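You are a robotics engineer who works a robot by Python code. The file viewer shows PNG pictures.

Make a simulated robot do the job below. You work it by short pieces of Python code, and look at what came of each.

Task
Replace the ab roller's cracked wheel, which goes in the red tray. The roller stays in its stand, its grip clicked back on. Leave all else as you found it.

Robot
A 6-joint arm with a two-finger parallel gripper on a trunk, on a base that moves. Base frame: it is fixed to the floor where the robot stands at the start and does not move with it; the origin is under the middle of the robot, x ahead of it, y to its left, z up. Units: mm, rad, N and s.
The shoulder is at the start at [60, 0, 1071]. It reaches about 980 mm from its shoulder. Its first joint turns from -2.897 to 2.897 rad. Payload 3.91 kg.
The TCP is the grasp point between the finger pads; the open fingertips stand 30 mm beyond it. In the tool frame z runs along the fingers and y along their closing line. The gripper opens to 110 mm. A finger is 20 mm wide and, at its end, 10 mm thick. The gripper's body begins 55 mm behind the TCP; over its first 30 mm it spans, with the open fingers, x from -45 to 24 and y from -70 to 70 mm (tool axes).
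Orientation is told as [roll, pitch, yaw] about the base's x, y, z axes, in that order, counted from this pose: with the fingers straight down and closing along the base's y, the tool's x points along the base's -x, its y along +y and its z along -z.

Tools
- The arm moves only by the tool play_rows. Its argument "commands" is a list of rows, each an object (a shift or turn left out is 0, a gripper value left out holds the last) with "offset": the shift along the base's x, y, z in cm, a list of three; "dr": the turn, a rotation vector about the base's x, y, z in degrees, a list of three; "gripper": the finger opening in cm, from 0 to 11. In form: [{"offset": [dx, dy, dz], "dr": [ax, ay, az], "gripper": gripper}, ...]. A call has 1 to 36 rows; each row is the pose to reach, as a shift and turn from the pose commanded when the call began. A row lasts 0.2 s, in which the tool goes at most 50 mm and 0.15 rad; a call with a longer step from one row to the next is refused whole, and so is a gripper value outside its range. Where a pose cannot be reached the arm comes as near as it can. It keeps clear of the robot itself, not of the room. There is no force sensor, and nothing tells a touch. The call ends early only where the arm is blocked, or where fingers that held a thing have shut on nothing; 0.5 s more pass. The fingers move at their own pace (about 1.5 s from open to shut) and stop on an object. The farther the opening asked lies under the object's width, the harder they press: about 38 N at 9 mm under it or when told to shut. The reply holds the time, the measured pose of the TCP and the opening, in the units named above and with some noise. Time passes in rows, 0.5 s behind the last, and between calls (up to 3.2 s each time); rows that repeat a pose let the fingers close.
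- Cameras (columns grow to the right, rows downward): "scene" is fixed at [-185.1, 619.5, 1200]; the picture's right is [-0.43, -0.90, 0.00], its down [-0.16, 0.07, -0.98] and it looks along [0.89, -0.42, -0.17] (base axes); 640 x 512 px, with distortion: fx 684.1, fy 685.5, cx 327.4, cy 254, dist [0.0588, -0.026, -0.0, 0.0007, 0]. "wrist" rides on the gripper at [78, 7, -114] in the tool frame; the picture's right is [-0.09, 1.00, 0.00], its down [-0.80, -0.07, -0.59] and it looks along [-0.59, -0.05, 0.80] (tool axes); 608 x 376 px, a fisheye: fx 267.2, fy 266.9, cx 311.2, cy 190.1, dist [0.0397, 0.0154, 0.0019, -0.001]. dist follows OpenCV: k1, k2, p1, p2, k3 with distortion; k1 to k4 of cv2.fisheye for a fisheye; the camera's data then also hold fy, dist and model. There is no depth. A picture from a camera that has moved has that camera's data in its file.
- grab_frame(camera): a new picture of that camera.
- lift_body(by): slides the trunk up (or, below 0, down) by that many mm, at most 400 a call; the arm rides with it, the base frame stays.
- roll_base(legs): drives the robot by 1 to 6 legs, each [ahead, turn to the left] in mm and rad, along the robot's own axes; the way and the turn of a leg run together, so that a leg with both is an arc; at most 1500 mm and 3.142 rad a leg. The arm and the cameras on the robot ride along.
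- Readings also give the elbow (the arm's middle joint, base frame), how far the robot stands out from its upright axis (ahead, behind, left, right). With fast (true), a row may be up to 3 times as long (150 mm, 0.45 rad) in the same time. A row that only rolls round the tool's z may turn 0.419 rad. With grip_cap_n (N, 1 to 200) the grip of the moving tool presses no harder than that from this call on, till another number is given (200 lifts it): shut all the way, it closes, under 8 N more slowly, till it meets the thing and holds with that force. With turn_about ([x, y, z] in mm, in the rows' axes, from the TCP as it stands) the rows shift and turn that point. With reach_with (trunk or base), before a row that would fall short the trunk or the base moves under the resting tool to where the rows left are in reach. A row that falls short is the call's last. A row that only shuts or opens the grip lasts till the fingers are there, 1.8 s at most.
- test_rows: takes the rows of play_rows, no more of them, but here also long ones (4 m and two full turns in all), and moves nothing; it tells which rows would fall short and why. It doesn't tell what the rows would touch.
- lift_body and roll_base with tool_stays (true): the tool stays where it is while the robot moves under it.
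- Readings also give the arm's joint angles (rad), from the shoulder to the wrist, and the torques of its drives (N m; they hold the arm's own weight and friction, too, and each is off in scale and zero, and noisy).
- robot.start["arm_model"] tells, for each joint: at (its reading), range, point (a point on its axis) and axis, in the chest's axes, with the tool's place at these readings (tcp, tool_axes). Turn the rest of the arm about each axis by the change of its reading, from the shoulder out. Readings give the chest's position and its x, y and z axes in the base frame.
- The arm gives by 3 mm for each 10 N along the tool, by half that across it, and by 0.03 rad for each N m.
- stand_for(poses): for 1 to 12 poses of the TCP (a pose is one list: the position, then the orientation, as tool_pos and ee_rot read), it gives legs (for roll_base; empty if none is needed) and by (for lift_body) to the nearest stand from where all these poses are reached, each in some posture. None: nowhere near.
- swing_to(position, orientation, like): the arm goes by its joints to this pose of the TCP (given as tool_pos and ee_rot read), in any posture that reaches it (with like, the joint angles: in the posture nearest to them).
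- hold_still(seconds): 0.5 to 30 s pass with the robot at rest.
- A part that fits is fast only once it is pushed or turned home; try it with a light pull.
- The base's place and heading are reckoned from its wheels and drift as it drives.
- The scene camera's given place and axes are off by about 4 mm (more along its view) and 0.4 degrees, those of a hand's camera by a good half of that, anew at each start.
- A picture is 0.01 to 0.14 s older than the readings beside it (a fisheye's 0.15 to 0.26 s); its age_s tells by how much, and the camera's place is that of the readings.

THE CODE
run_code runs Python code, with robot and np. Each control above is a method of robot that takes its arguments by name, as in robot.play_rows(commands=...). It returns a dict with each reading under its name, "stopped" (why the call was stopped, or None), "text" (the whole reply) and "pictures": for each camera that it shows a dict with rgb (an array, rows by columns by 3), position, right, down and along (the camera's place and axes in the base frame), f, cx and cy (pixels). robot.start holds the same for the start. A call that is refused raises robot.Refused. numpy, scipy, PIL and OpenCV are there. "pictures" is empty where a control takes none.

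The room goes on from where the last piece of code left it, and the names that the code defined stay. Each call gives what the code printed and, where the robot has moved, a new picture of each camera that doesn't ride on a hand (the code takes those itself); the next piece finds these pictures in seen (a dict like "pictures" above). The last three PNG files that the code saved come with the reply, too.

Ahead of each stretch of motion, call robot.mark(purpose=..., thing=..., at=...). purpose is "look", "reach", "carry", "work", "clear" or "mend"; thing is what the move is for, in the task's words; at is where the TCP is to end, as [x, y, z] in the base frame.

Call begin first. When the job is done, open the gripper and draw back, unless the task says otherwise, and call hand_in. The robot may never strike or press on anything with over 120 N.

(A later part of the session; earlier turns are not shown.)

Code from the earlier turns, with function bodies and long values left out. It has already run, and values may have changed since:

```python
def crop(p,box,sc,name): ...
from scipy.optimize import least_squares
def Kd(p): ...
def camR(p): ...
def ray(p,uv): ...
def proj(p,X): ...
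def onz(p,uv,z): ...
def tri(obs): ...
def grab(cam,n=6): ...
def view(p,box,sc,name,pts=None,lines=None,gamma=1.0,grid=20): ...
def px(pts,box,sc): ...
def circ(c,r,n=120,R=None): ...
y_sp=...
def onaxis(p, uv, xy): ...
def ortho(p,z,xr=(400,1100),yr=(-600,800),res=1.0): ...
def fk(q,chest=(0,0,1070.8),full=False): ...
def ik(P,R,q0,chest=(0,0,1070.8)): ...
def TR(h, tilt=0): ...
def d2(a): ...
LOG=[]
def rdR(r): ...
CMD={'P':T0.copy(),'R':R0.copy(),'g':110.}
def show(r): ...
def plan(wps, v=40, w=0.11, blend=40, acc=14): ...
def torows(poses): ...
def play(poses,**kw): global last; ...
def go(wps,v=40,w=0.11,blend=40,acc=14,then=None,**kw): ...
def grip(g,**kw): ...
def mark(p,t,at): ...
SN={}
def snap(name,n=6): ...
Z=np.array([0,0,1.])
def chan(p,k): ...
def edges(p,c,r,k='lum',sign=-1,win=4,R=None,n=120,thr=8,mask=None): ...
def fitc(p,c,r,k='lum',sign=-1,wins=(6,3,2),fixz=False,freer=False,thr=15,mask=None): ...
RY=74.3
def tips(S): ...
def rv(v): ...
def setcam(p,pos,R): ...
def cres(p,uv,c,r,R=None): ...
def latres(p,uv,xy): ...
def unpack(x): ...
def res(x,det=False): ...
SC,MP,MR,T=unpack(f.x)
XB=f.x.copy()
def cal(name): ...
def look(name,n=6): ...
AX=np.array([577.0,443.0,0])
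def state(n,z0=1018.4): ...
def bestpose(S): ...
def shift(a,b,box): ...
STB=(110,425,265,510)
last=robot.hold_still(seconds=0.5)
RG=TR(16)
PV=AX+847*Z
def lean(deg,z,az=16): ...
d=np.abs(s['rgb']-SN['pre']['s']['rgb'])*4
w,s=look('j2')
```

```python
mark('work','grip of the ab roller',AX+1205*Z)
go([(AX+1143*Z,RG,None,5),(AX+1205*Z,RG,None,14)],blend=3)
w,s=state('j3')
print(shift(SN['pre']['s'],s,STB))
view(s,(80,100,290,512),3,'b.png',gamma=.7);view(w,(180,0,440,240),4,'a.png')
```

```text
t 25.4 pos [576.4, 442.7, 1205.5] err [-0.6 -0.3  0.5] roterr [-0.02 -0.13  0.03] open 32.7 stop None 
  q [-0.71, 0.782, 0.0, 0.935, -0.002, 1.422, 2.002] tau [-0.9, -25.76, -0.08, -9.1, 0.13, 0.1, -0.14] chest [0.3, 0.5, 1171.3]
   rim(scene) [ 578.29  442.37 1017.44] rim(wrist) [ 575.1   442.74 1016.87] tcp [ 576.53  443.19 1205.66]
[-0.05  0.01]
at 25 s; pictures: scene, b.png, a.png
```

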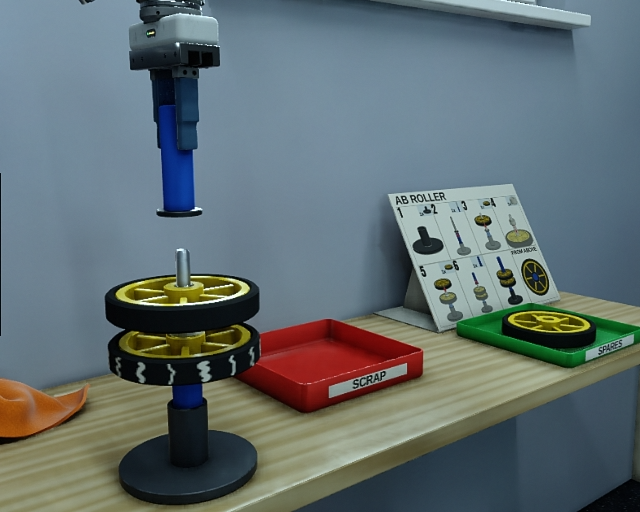

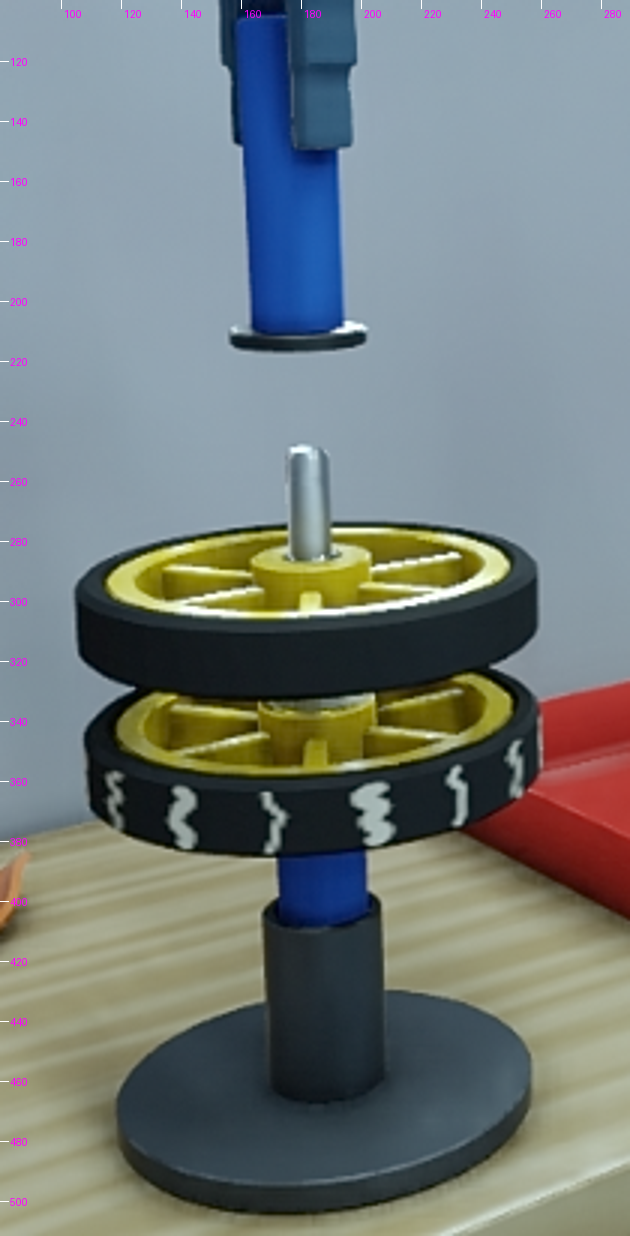

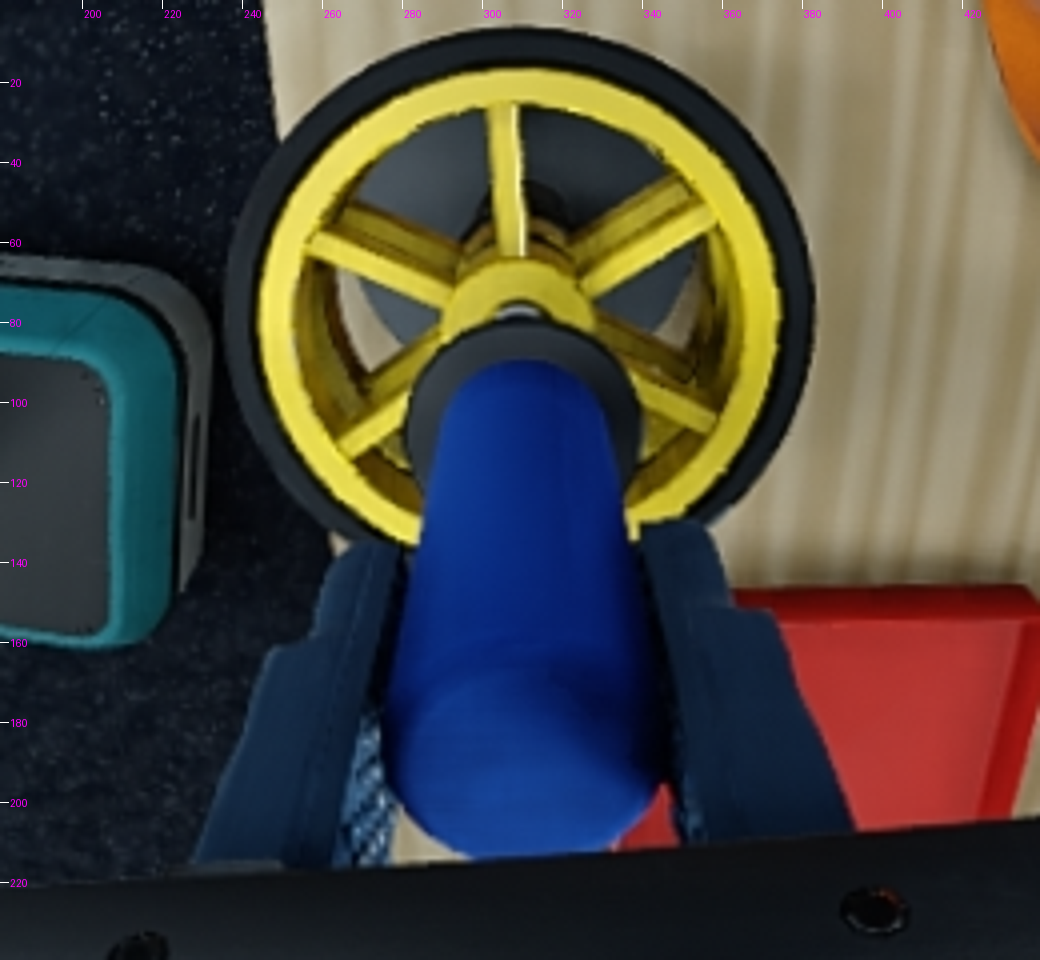

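```python
w,s=cal('j3');xy=(575.3,442.8)
for nm,q in [('flange bot',(231,343)),('flange bot',(367,340)),('tip',(307,447)),('axle',(287,480)),('axle',(330,480)),('hub',(251,562)),('hub',(371,558)),('bore',(281,556)),('bore',(342,555))]:
    print(nm,onaxis(s,px(q,(80,100),3),xy))
bot=px([(180,1015),(250,1105),(350,1148),(500,1168),(650,1157),(800,1115),(930,1040),(995,960)],(90,310),6)
print('table',least_squares(lambda x:cres(SC,bot,[*XB[24:26],x[0]],XB[27]),[802]).x)
c=fitc(w,[575,443,1017],RY)[0]
print('inner',fitc(w,c,63,sign=1,wins=(3,2),fixz=True,freer=True)[:2])
print('outer',fitc(w,c-[0,0,4],85,sign=1,wins=(3,2),fixz=True,freer=True)[:2])
for z in(838,842): print('red',onz(SC,px([(385,100),(712,207),(297,332)],(220,290),3.5),z),onz(SC,(217.5,342.5),z))
f=least_squares(lambda x:cres(SC,y_sp,x,RY),[780,-300,840]);print('spare',f.x)
w5,s5=cal('g5');view(s5,(140,220,230,320),10,'b.png',gamma=.7,grid=10)
ortho(s,802).save('a.png')
```

```text
flange bot (np.float64(1104.9), 26.2)
flange bot (np.float64(1104.8), -22.9)
tip (np.float64(1065.0), 0.5)
axle (np.float64(1052.7), 8.3)
axle (np.float64(1052.1), -7.5)
hub (np.float64(1022.1), 22.7)
hub (np.float64(1021.4), -21.6)
bore (np.float64(1023.7), 11.6)
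bore (np.float64(1023.0), -10.9)
table [801.35]
inner (array([ 575.17,  442.76, 1016.87]), np.float64(64.48566100530431))
outer (array([ 575.45,  442.51, 1012.87]), np.float64(85.98395298844684))
red [[977.    69.34 838.  ]
 [740.82   9.11 838.  ]
 [675.7  251.86 838.  ]] [920.16 308.82 838.  ]
red [[964.04  75.47 842.  ]
 [730.5   15.91 842.  ]
 [666.1  255.95 842.  ]] [907.84 312.28 842.  ]
spare [ 790.81 -304.91  834.94]
at 25 s; pictures: b.png, a.png
```

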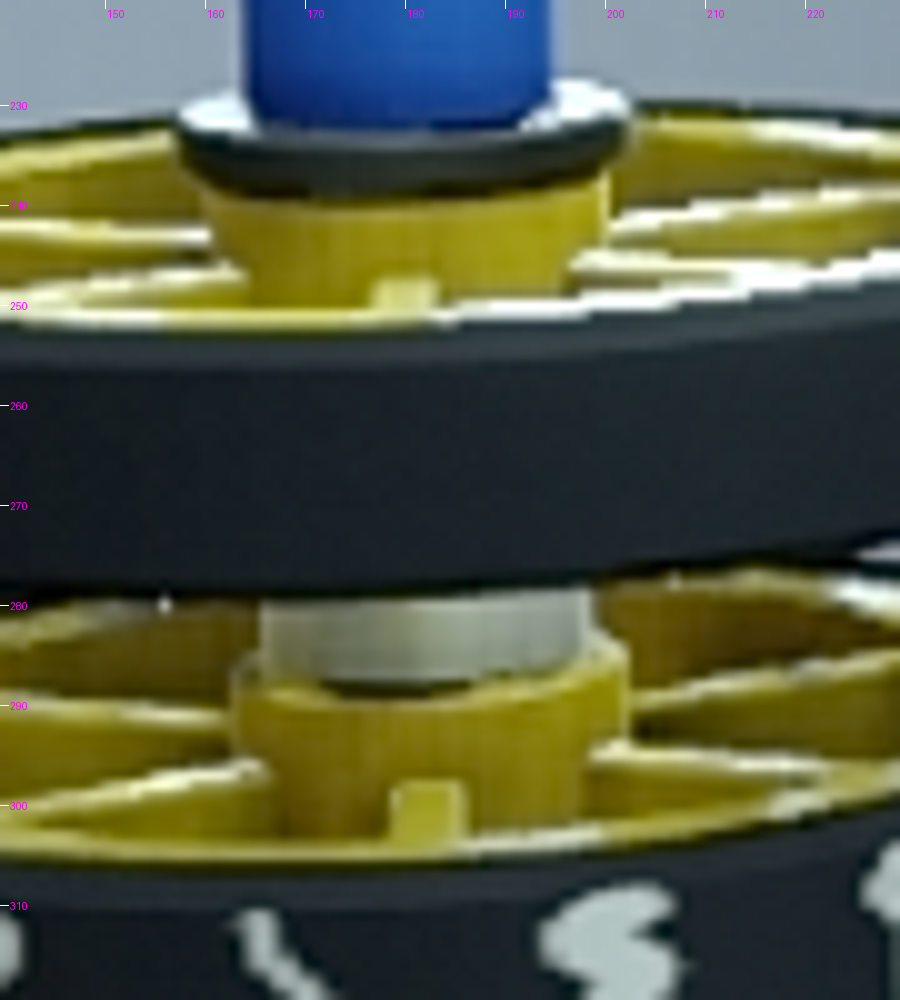

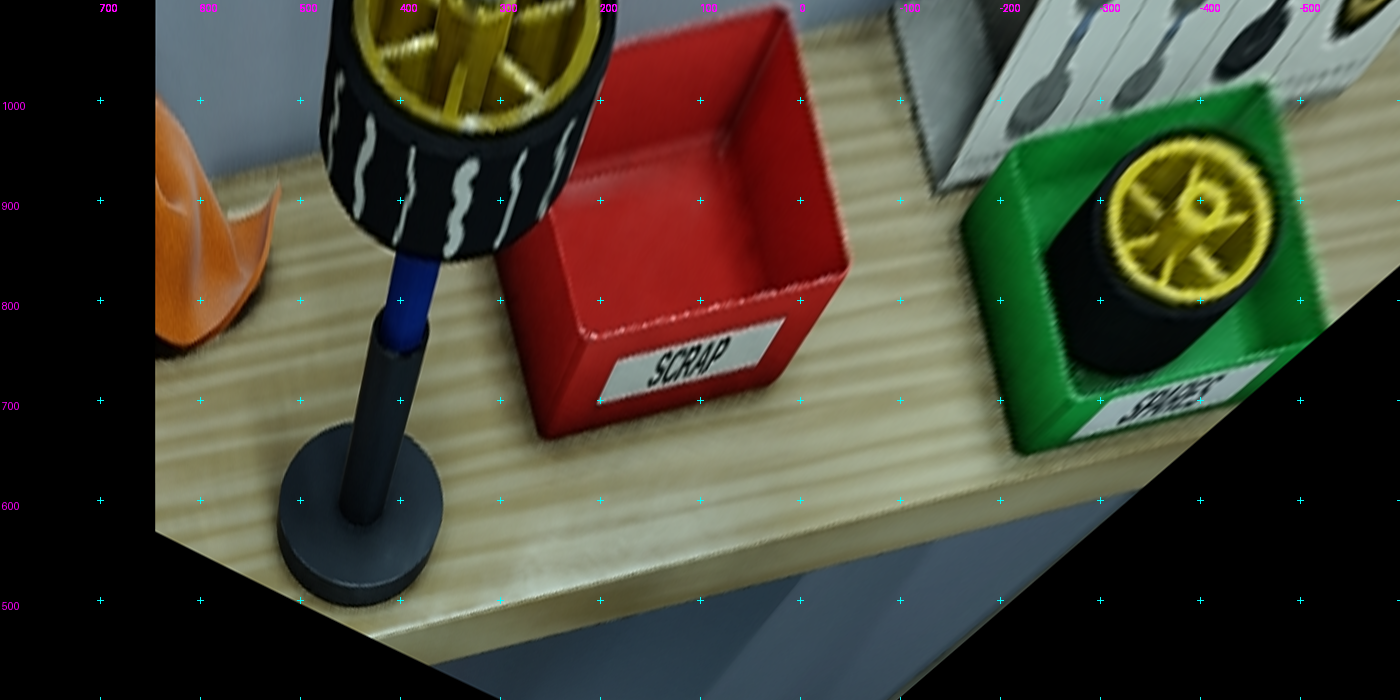

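```python
GP=np.array([592.,190,903.2])
mark('carry','grip of the ab roller',GP)
go([([592,190,1195],),(GP+15*Z,),(GP,None,None,7)],blend=[100,1])
w,s=look('gset')
view(s,(250,280,400,460),5,'b.png',gamma=.7);view(w,(0,0,608,376),2,'a.png')
```

```text
t 29.4 pos [591.4, 190.0, 905.1] err [-0.6  0.   1.9] roterr [-0.02 -0.13  0.03] open 32.7 stop None 
  q [-0.344, 0.873, 0.0, 1.693, 0.0, 0.574, 1.635] tau [-0.64, -23.24, 0.01, -5.84, 0.15, 0.17, -0.15] chest [0.4, 0.4, 1171.3]
at 29 s; pictures: scene, b.png, a.png
```

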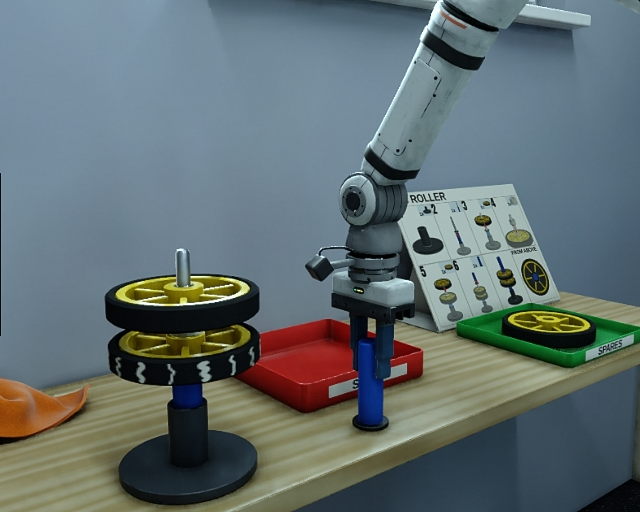

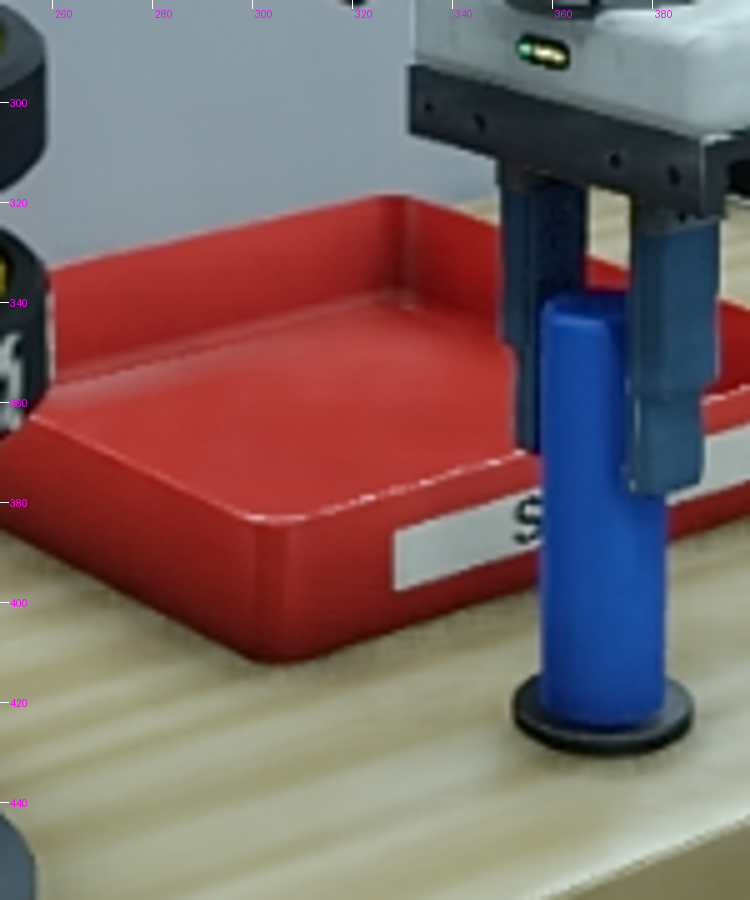

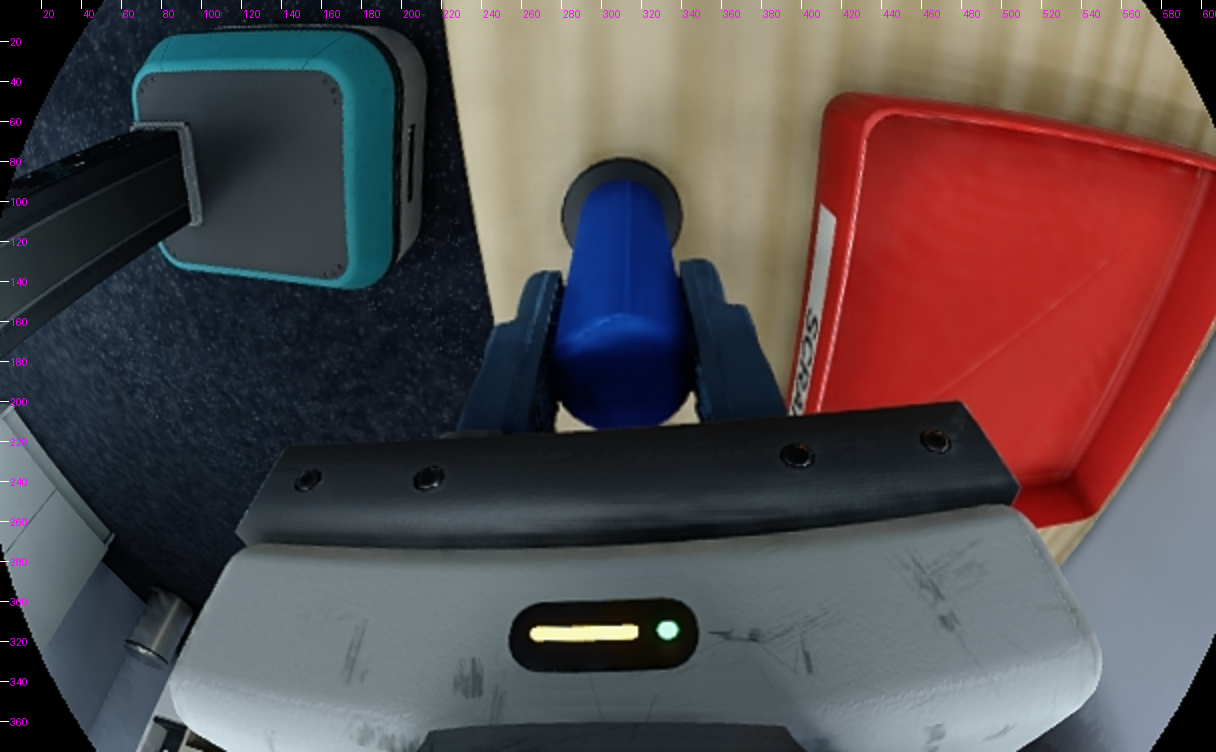

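```python
print(SN['gset']['bP'])
mark('clear','grip of the ab roller',GP+70*Z)
grip(52)
w,s=look('grel');print('shift',shift(SN['gset']['s'],s,(348,390,392,436)))
RW=74.7
A1=np.array([575.6,442.7,0]);WP=A1-RW*d2(16)
mark('reach','upper wheel',WP+1068*Z)
go([(GP*[1,1,0]+1100*Z,),(WP+1105*Z,None,44),(WP+1068*Z,None,None,20)],blend=[110,30])
w,s=look('w1pre');c=fitc(w,[575,443,1018],RY);print(c[::3],SN['w1pre']['bP'])
view(w,(0,0,608,376),2,'a.png',lines=[c[2]])
```

```text
[591.44 189.97 904.26]
t 30.2 pos [591.4, 190.0, 905.0] err [-0.6  0.   1.8] roterr [-0.02 -0.13  0.03] open 51.7 stop None 
  q [-0.344, 0.873, 0.0, 1.693, 0.0, 0.574, 1.635] tau [-0.68, -23.18, 0.04, -6.01, 0.19, 0.2, -0.14] chest [0.2, 0.4, 1171.3]
shift [0.04 0.88]
t 33.6 pos [503.3, 422.4, 1066.7] err [-0.5  0.3 -1.3] roterr [ 0.08 -0.28 -0.03] open 44.0 stop None 
  q [-0.763, 0.698, 0.0, 1.478, -0.002, 0.96, 2.054] tau [-0.89, -22.87, 0.04, -8.28, 0.26, 0.12, -0.16] chest [-0.0, 0.3, 1171.3]
(array([ 575.97,  442.78, 1016.89]), np.float64(0.20338440918406653)) [ 503.48  422.55 1067.68]
at 34 s; pictures: scene, a.png
```

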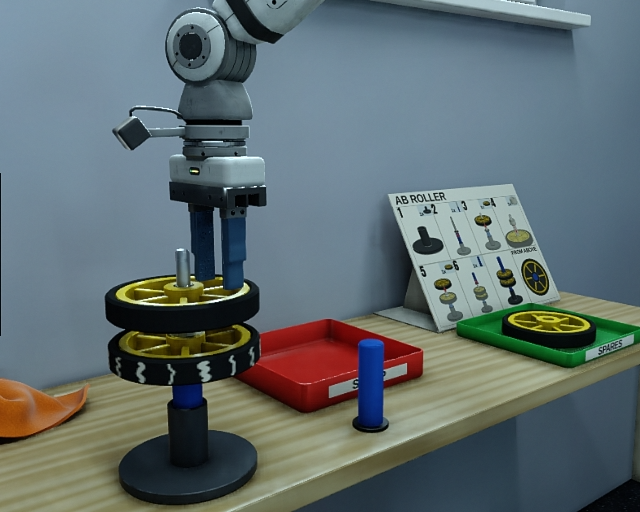

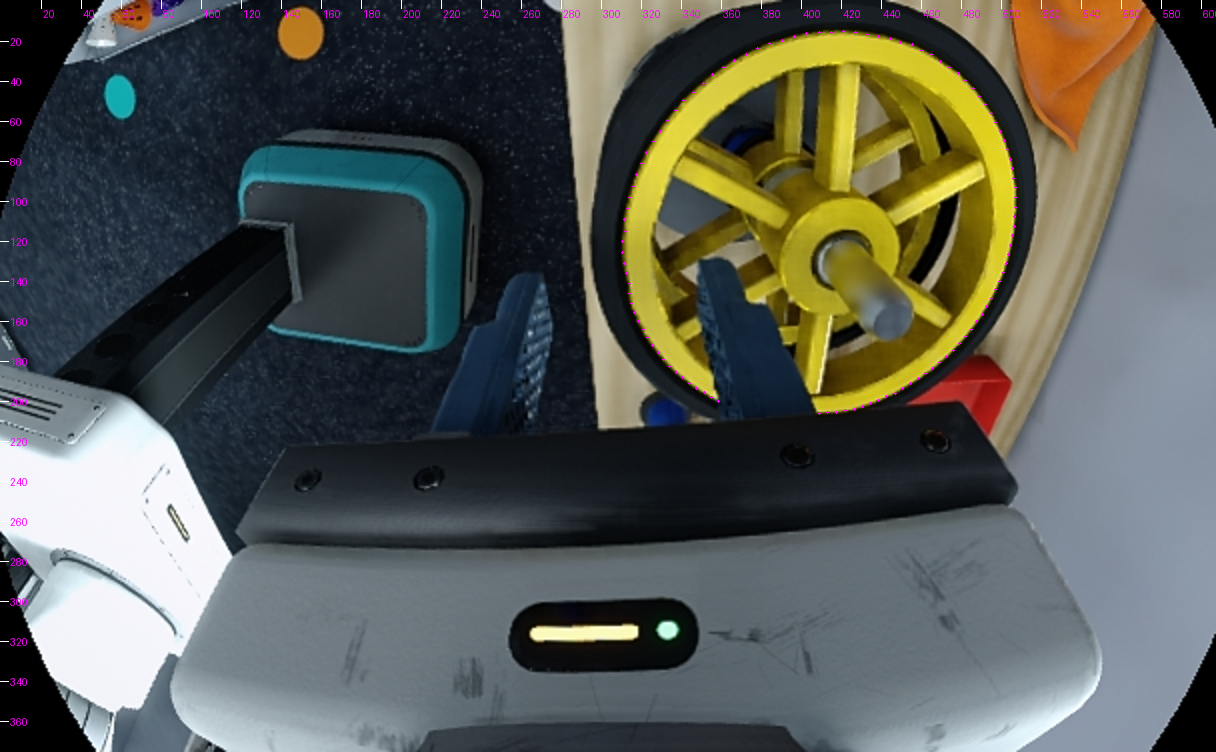

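```python
RW=74.4
def rel(n,guess=(0,74.4,0)):
    w_,s_=cal(n);S=SN[n];c,r,E,m=fitc(w_,S['bP']+S['bR']@np.array(guess),RY,wins=(8,4,2),mask=lambda a,q:q[1]<196 and q[0]>350 or q[1]<125)
    f=least_squares(lambda x:cres(w_,E,x[:3],RY,rv([x[3]/100,x[4]/100,0])),np.r_[c,0,0],loss='soft_l1',f_scale=.3)
    print(n,'wheel',c,'in tool',(c-S['bP'])@S['bR'],'n',len(E),'m %.2f'%m,'| tilted fit',f.x[:3],np.degrees(f.x[3:]/100),'%.2f'%np.median(abs(f.fun)))
    return c,E
WP=np.array([504.7,422.0,0])
mark('reach','upper wheel',WP+1018*Z)
go([(WP+1018*Z,)],v=20,then=0)
w,s=look('w1a');rel('w1a')
mark('carry','upper wheel',WP+1038*Z)
go([(WP+1038*Z,)],v=7)
w,s=look('w1b');c,E=rel('w1b')
view(w,(280,0,608,260),3.5,'a.png',lines=[E]);view(s,(80,160,290,512),3,'b.png',gamma=.7)
```

```text
t 36.3 pos [503.5, 422.8, 1019.3] err [-1.2  0.8  1.3] roterr [ 0.05 -0.17 -0.03] open 21.3 stop None 
  q [-0.761, 0.764, 0.0, 1.504, -0.002, 0.869, 2.054] tau [-0.79, -22.4, 0.14, -8.14, 0.1, 0.04, -0.12] chest [-0.0, 0.4, 1171.3]
w1a wheel [ 575.95  443.73 1019.84] in tool [-0.34 74.74 -0.08] n 61 m 0.15 | tilted fit [ 576.2   443.83 1019.5 ] [-0.29 -0.25] 0.08
t 37.6 pos [505.3, 421.5, 1039.2] err [ 0.6 -0.5  1.2] roterr [0.01 0.18 0.03] open 21.3 stop None 
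  q [-0.759, 0.74, 0.0, 1.492, 0.002, 0.911, 2.051] tau [-1.46, -24.06, 0.18, -8.73, 0.04, 0.07, -0.14] chest [0.1, 0.5, 1171.3]
w1b wheel [ 576.71  442.11 1038.03] in tool [-0.36 74.94  0.42] n 61 m 0.13 | tilted fit [ 576.74  442.17 1038.3 ] [-0.42  0.07] 0.10
at 38 s; pictures: scene, a.png, b.png
```

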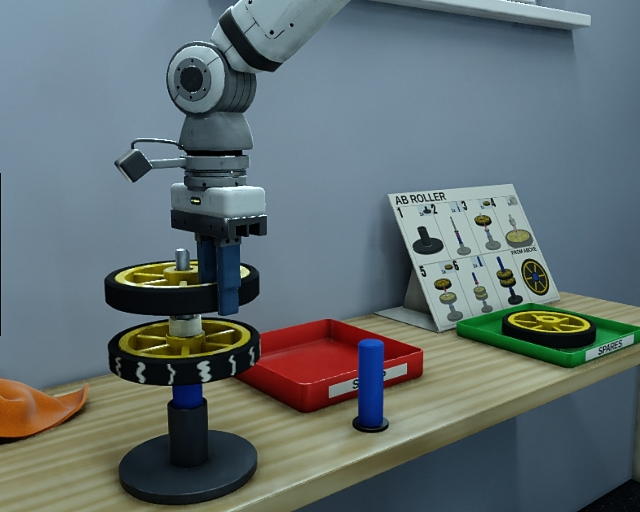

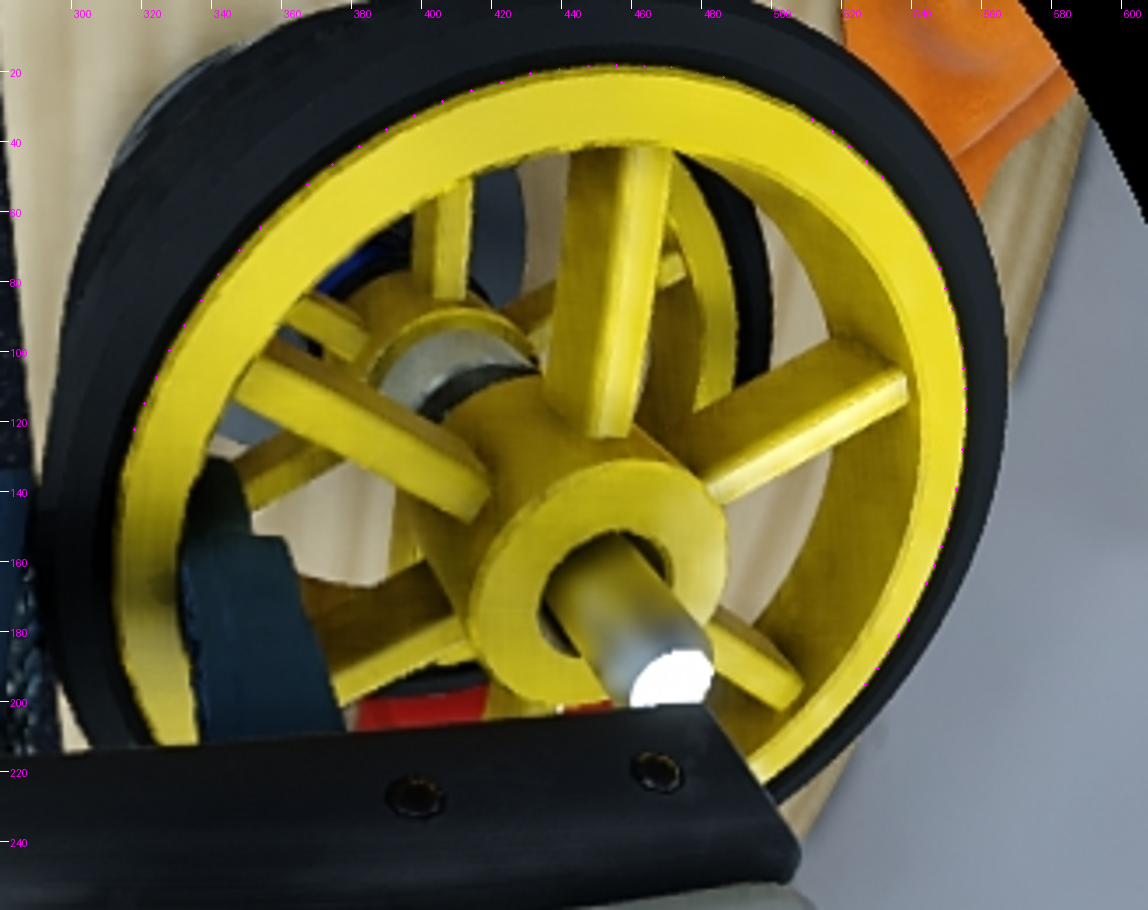

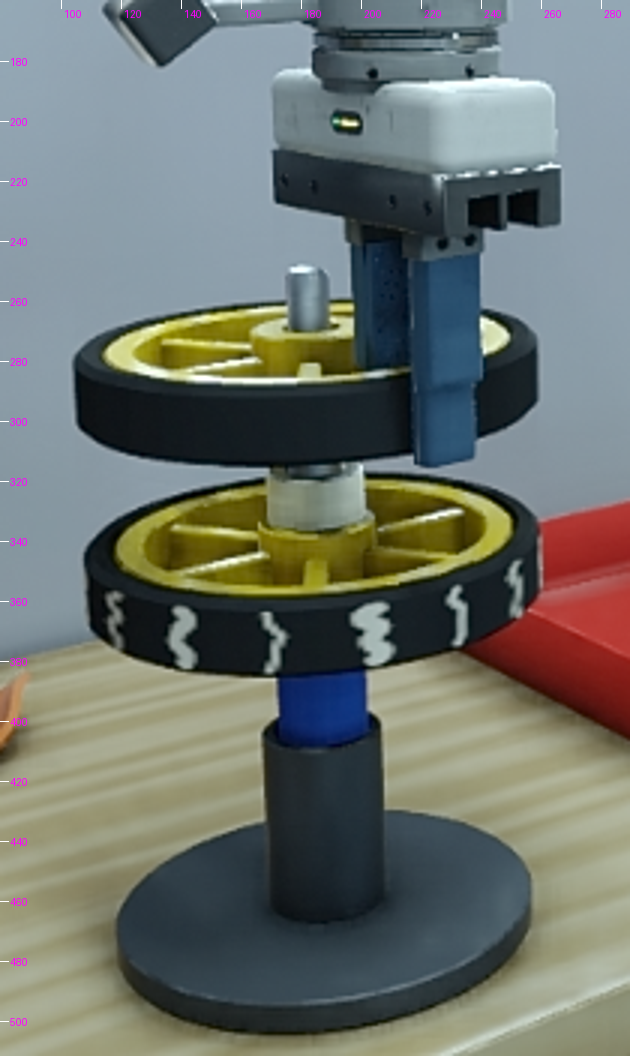

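```python
PK=np.array([685.,-86,0])-RW*d2(16)
mark('carry','upper wheel',PK+835*Z)
go([(WP+1105*Z,None,None,16),(WP+1140*Z,),(PK+1060*Z,),(PK+848*Z,),(PK+835*Z,None,None,6)],blend=[1,35,110,1])
w,s=look('w1set');c,E=rel('w1set')
view(w,(0,0,608,376),2,'a.png',lines=[E]);view(s,(380,260,600,420),5,'b.png',gamma=.7)
```

```text
t 43.7 pos [612.5, -105.9, 835.4] err [-1.   0.6  0.4] roterr [0.01 0.18 0.03] open 21.3 stop None 
  q [0.188, 1.011, 0.0, 1.653, -0.002, 0.482, 1.105] tau [-0.7, -25.27, 0.02, -5.74, 0.29, -0.02, -0.19] chest [0.2, 0.3, 1171.3]
w1set wheel [684.91 -85.46 834.4 ] in tool [-0.26 75.14  0.69] n 61 m 0.14 | tilted fit [684.84 -85.43 834.87] [-0.42  0.18] 0.08
at 44 s; pictures: scene, a.png, b.png
```

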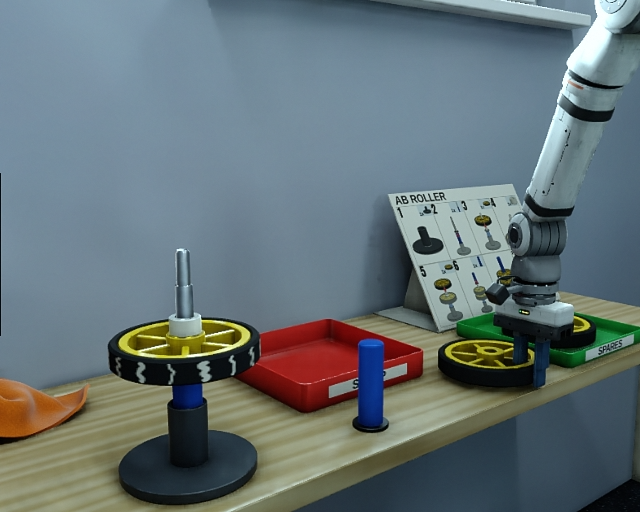

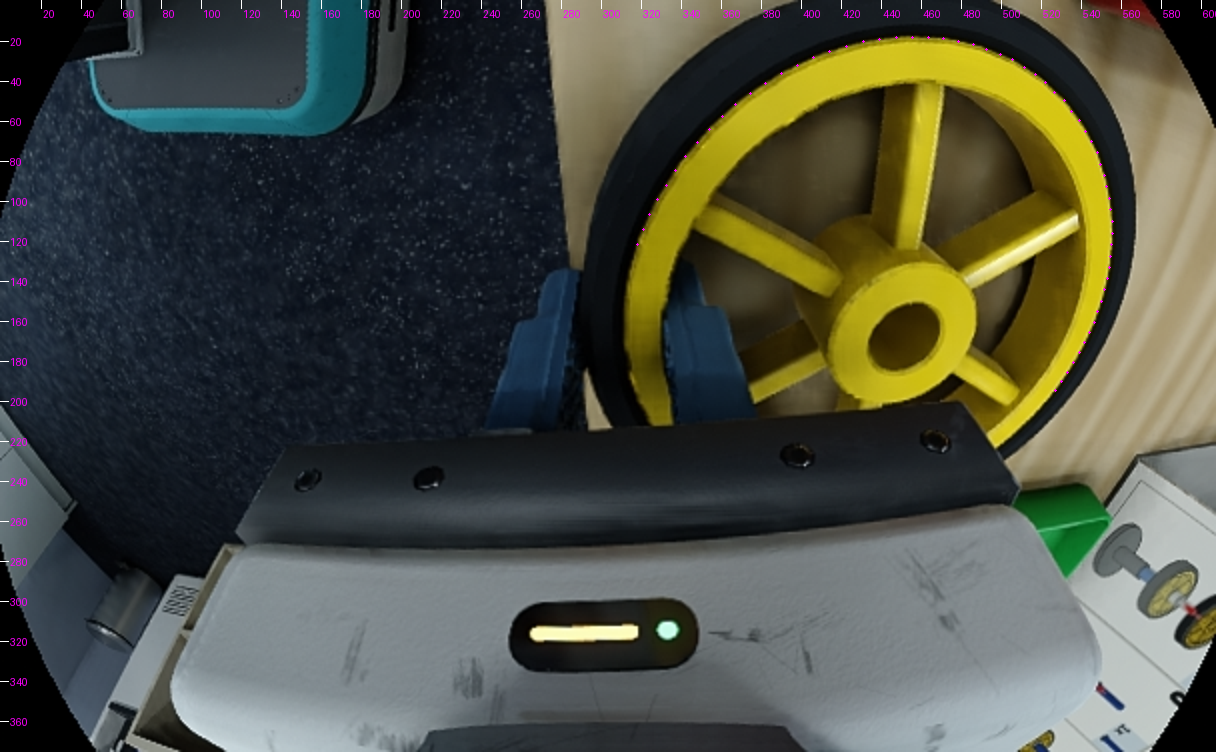

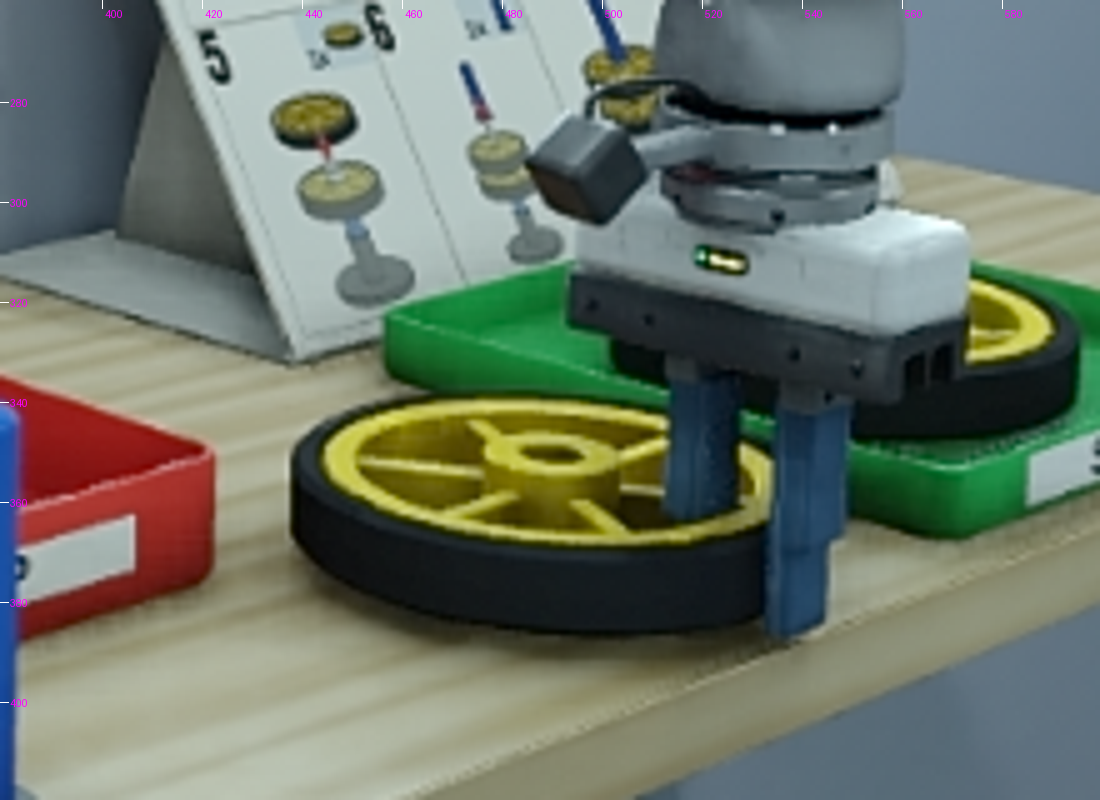

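```python
w,s=cal('w1set')
ht=fitc(w,c+[0,0,5],11.2,sign=1,wins=(4,2),thr=5);print('bore top',ht[0]-c,ht[3])
view(w,(370,85,510,215),8,'a.png',gamma=.7,lines=[proj(w,circ(c+[0,0,dz],22,60)) for dz in(5,-30,-35)]+[proj(w,circ(c+[0,0,-28],64.5,200))])
view(s,(150,235,220,360),9,'b.png',gamma=.8,grid=10)
view(w,(520,225,608,376),7,'c.png')
```

```text
bore top [ 4.98 -2.98 -1.39] 0.13993305524258176
at 44 s; pictures: a.png, b.png, c.png
```

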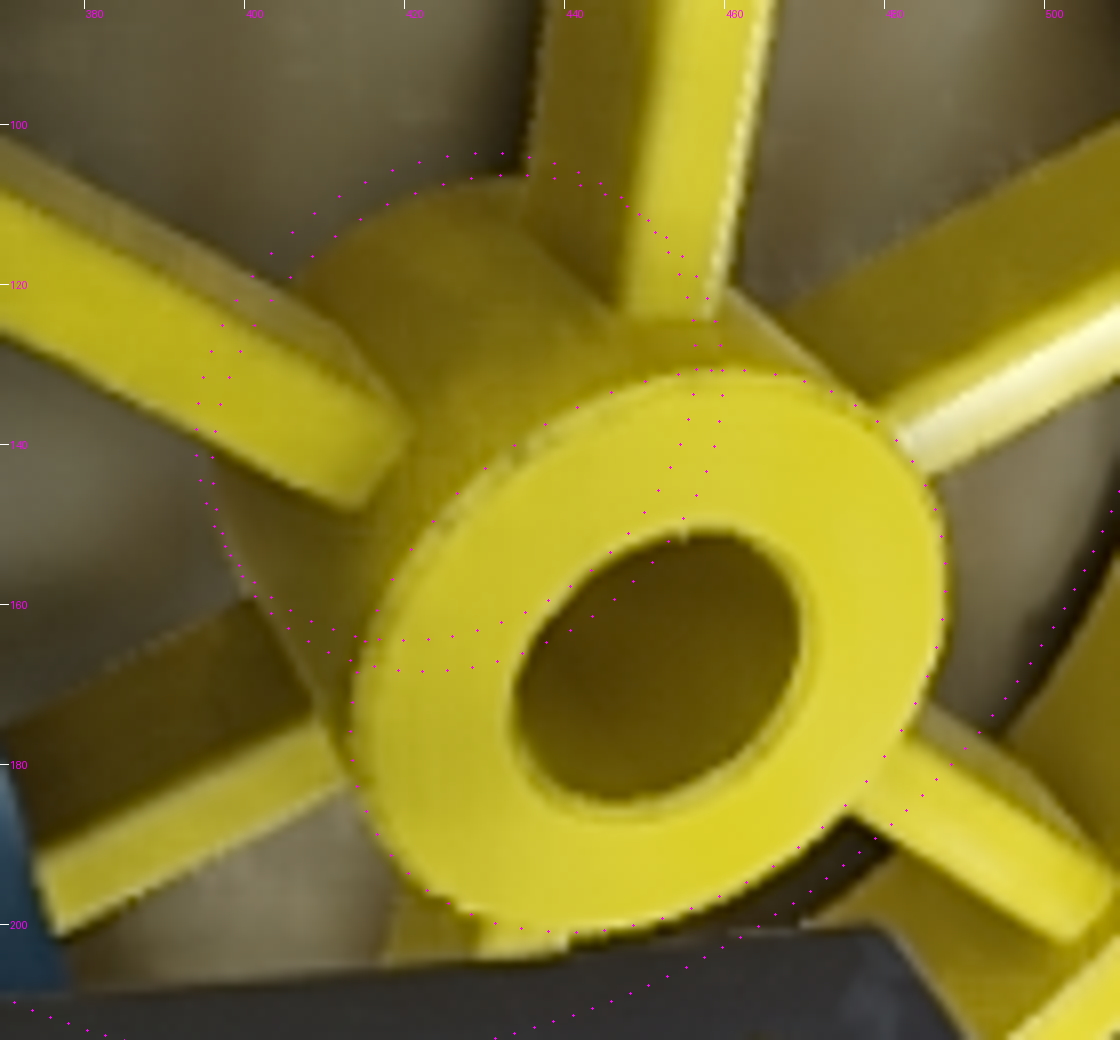

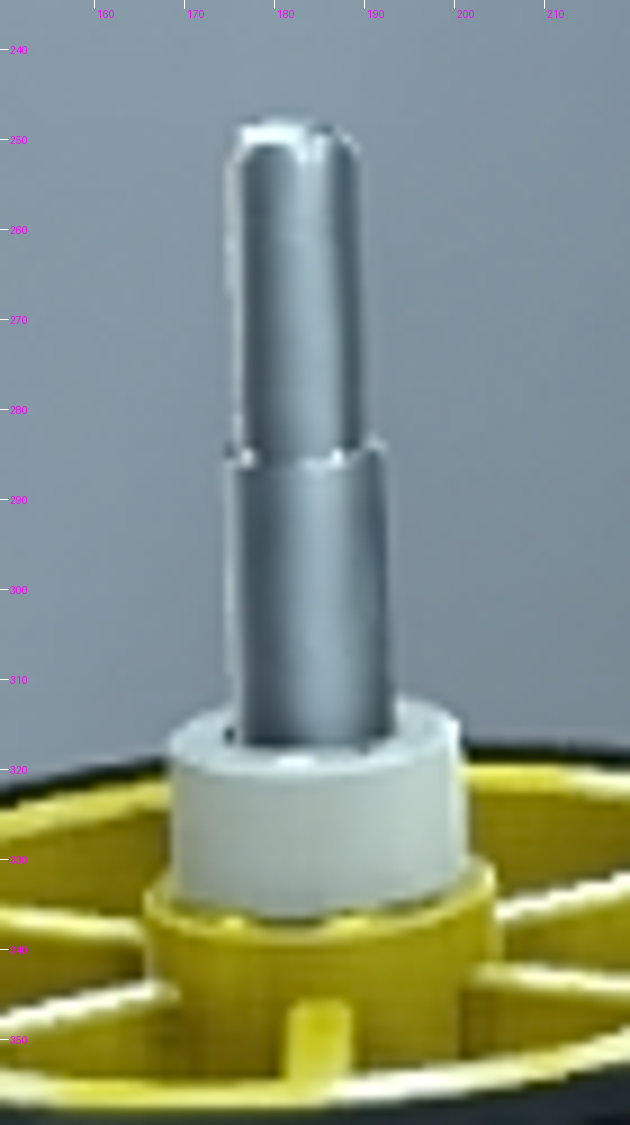

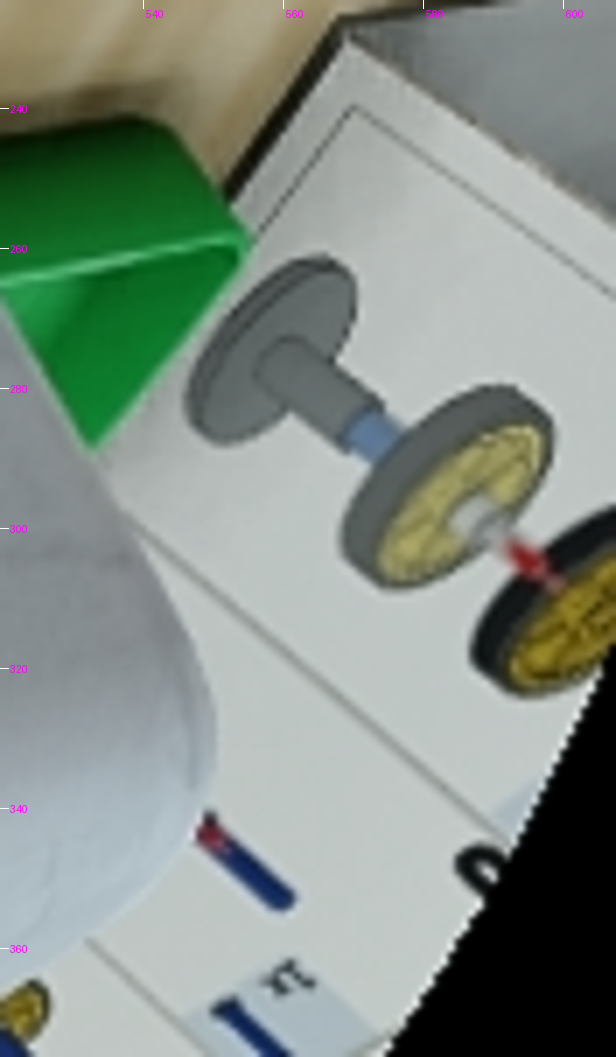

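```python
mark('carry','upper wheel',PK+832.3*Z)
go([(PK+832.3*Z,)],v=4)
mark('clear','upper wheel',PK+900*Z)
grip(42)
w,s=look('w1rel');C_PK,E=rel('w1rel')
RS=TR(16,32);A1=np.array([576.0,442.7,0]);SP=A1-10*d2(106)
mark('reach','spacer',SP+1040*Z)
go([(PK+885*Z,),(PK+[-10,80,1040],TR(16,10),58),(SP-60*d2(106)+1075*Z,RS),(SP+1035*Z,None,None,18)],blend=[25,90,30])
w,s=look('sp0');c,r,E,m=fitc(w,[576,443,961],RY,mask=lambda a,q:q[1]<196);print(c,m,len(E),SN['sp0']['bP'],CMD['P'])
view(w,(180,20,440,240),4.5,'a.png',lines=[E,proj(w,circ(c+25*Z,18.2,60))]);view(s,(80,100,330,512),2.6,'b.png',gamma=.7)
```

```text
t 44.2 pos [614.4, -105.4, 832.8] err [0.9 1.1 0.5] roterr [-0.02  0.29  0.03] open 21.3 stop None 
  q [0.188, 1.018, 0.0, 1.644, -0.002, 0.482, 1.103] tau [-0.43, -25.13, -0.14, -6.14, 0.16, -0.02, -0.1] chest [0.6, -0.4, 1171.6]
t 45.0 pos [612.7, -106.7, 831.7] err [-0.8 -0.2 -0.6] roterr [-0.02  0.29  0.03] open 42.4 stop None 
  q [0.188, 1.018, 0.0, 1.646, -0.002, 0.48, 1.105] tau [-0.81, -24.0, -0.05, -5.06, 0.21, 0.08, -0.24] chest [0.2, -0.3, 1171.6]
w1rel wheel [685.12 -86.57 831.27] in tool [-0.78 74.88  0.54] n 61 m 0.12 | tilted fit [685.13 -86.53 831.49] [-0.31  0.06] 0.13
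t 50.0 pos [578.0, 432.1, 1033.8] err [-0.8 -1.  -1.2] roterr [ 0.1  -0.02  0.23] open 58.7 stop None 
  q [-0.538, 0.846, 0.0, 1.393, 0.724, 0.888, 1.361] tau [-0.78, -24.52, 0.0, -7.99, 0.7, 0.24, -0.22] chest [-0.8, 0.8, 1170.5]
[575.17 443.69 961.39] 0.1390974393831457 64 [ 578.45  432.32 1034.47] [ 578.76  433.09 1035.  ]
at 50 s; pictures: scene, a.png, b.png
```

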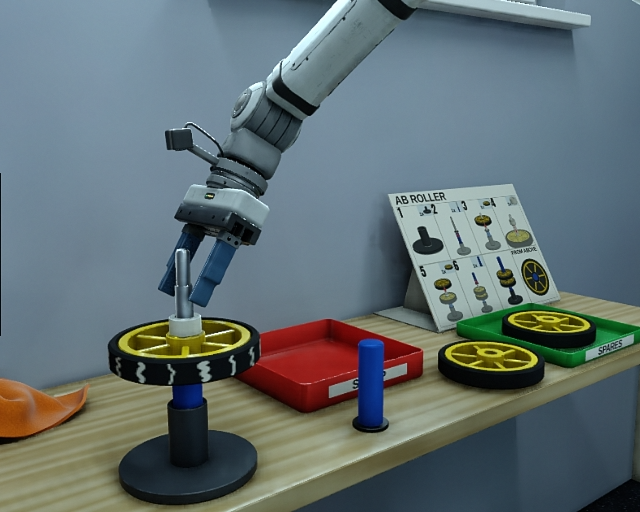

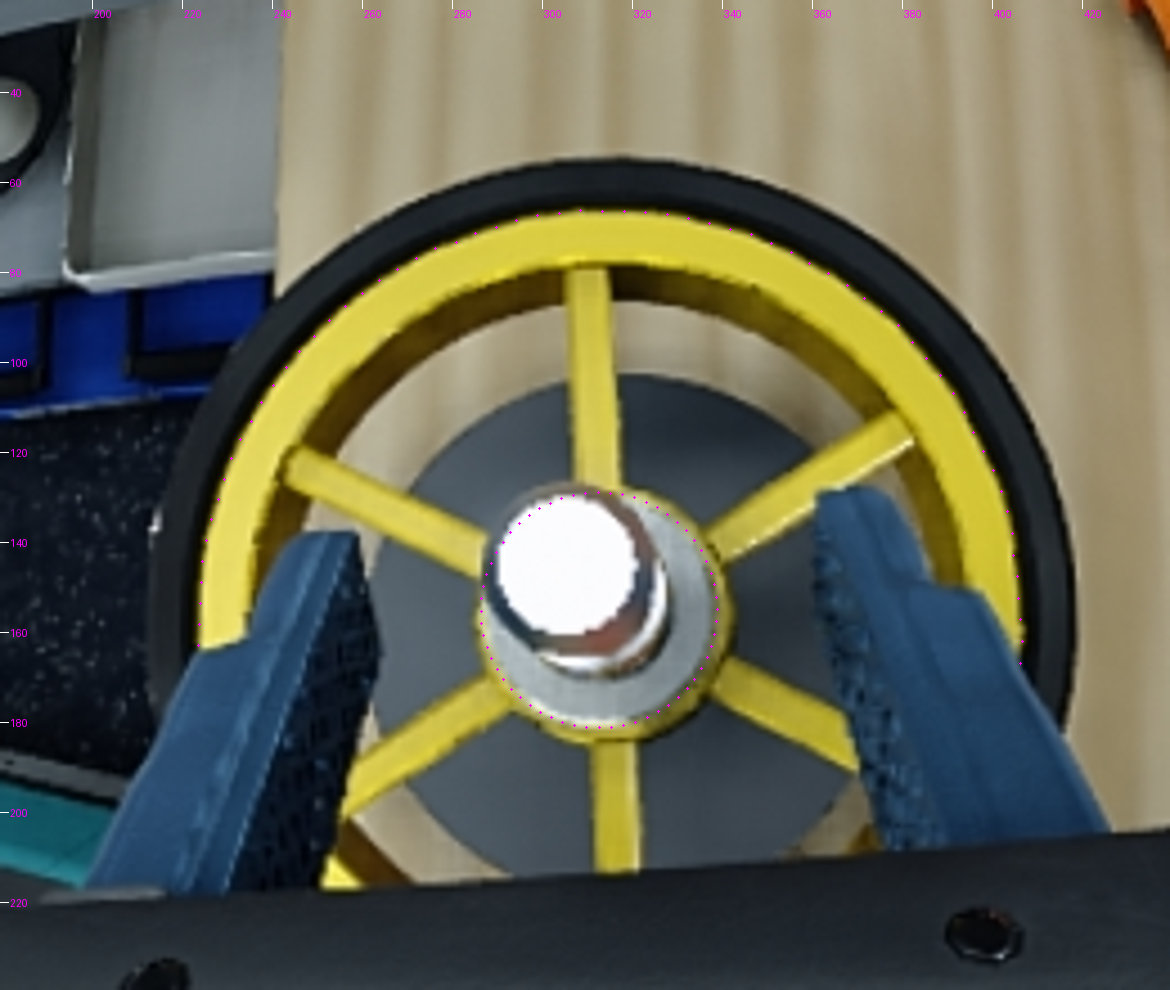

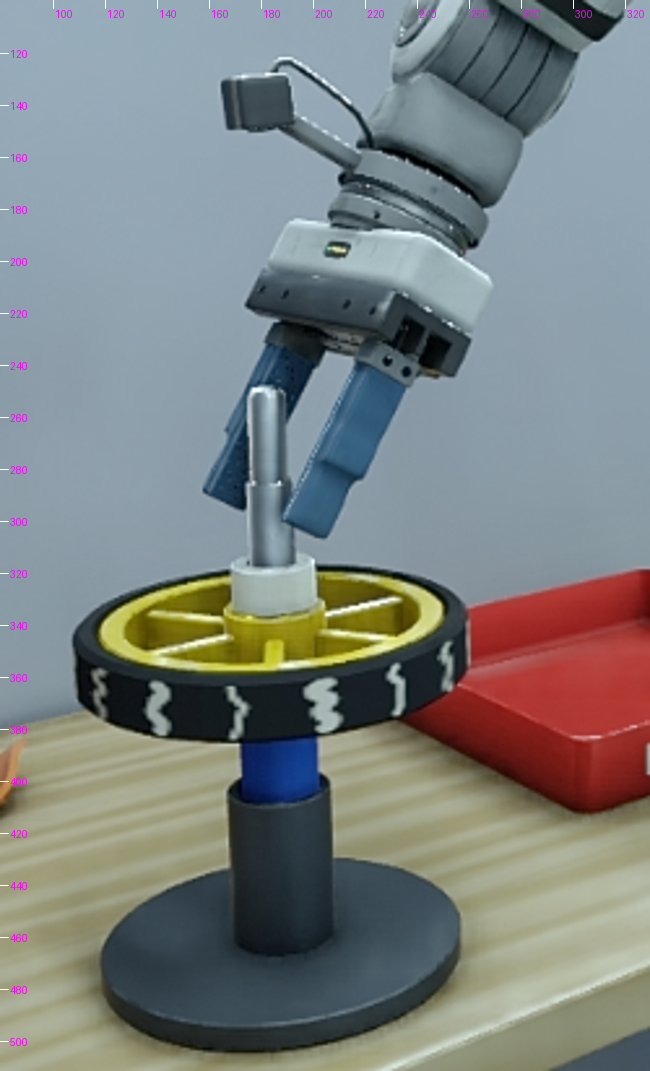

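```python
SP=SP+1.2*d2(106)
mark('reach','spacer',SP+1000*Z)
go([(SP+1000*Z,None,52)],v=15,then=0)
w,s=look('sp1');view(w,(220,60,400,240),5,'a.png')
mark('carry','spacer',SP+1025*Z)
go([(SP+1025*Z,)],v=10)
w,s=look('sp2');view(w,(220,60,400,240),5,'c.png');view(s,(100,180,300,420),4,'b.png',gamma=.7)
```

```text
t 52.1 pos [579.1, 433.7, 1001.8] err [ 0.7 -0.5  1.8] roterr [0.18 0.1  0.29] open 35.2 stop None 
  q [-0.541, 0.901, 0.0, 1.388, 0.754, 0.852, 1.319] tau [-0.47, -24.43, 0.05, -7.99, 0.69, 0.24, -0.17] chest [-0.7, 0.9, 1170.5]
t 53.3 pos [577.7, 435.3, 1026.8] err [-0.7  1.1  1.8] roterr [ 0.1  -0.02  0.17] open 35.2 stop None 
  q [-0.543, 0.862, 0.0, 1.388, 0.731, 0.878, 1.354] tau [-1.27, -24.59, -0.15, -8.29, 0.59, 0.45, -0.16] chest [-0.8, 0.9, 1170.5]
at 53 s; pictures: scene, a.png, c.png, b.png
```

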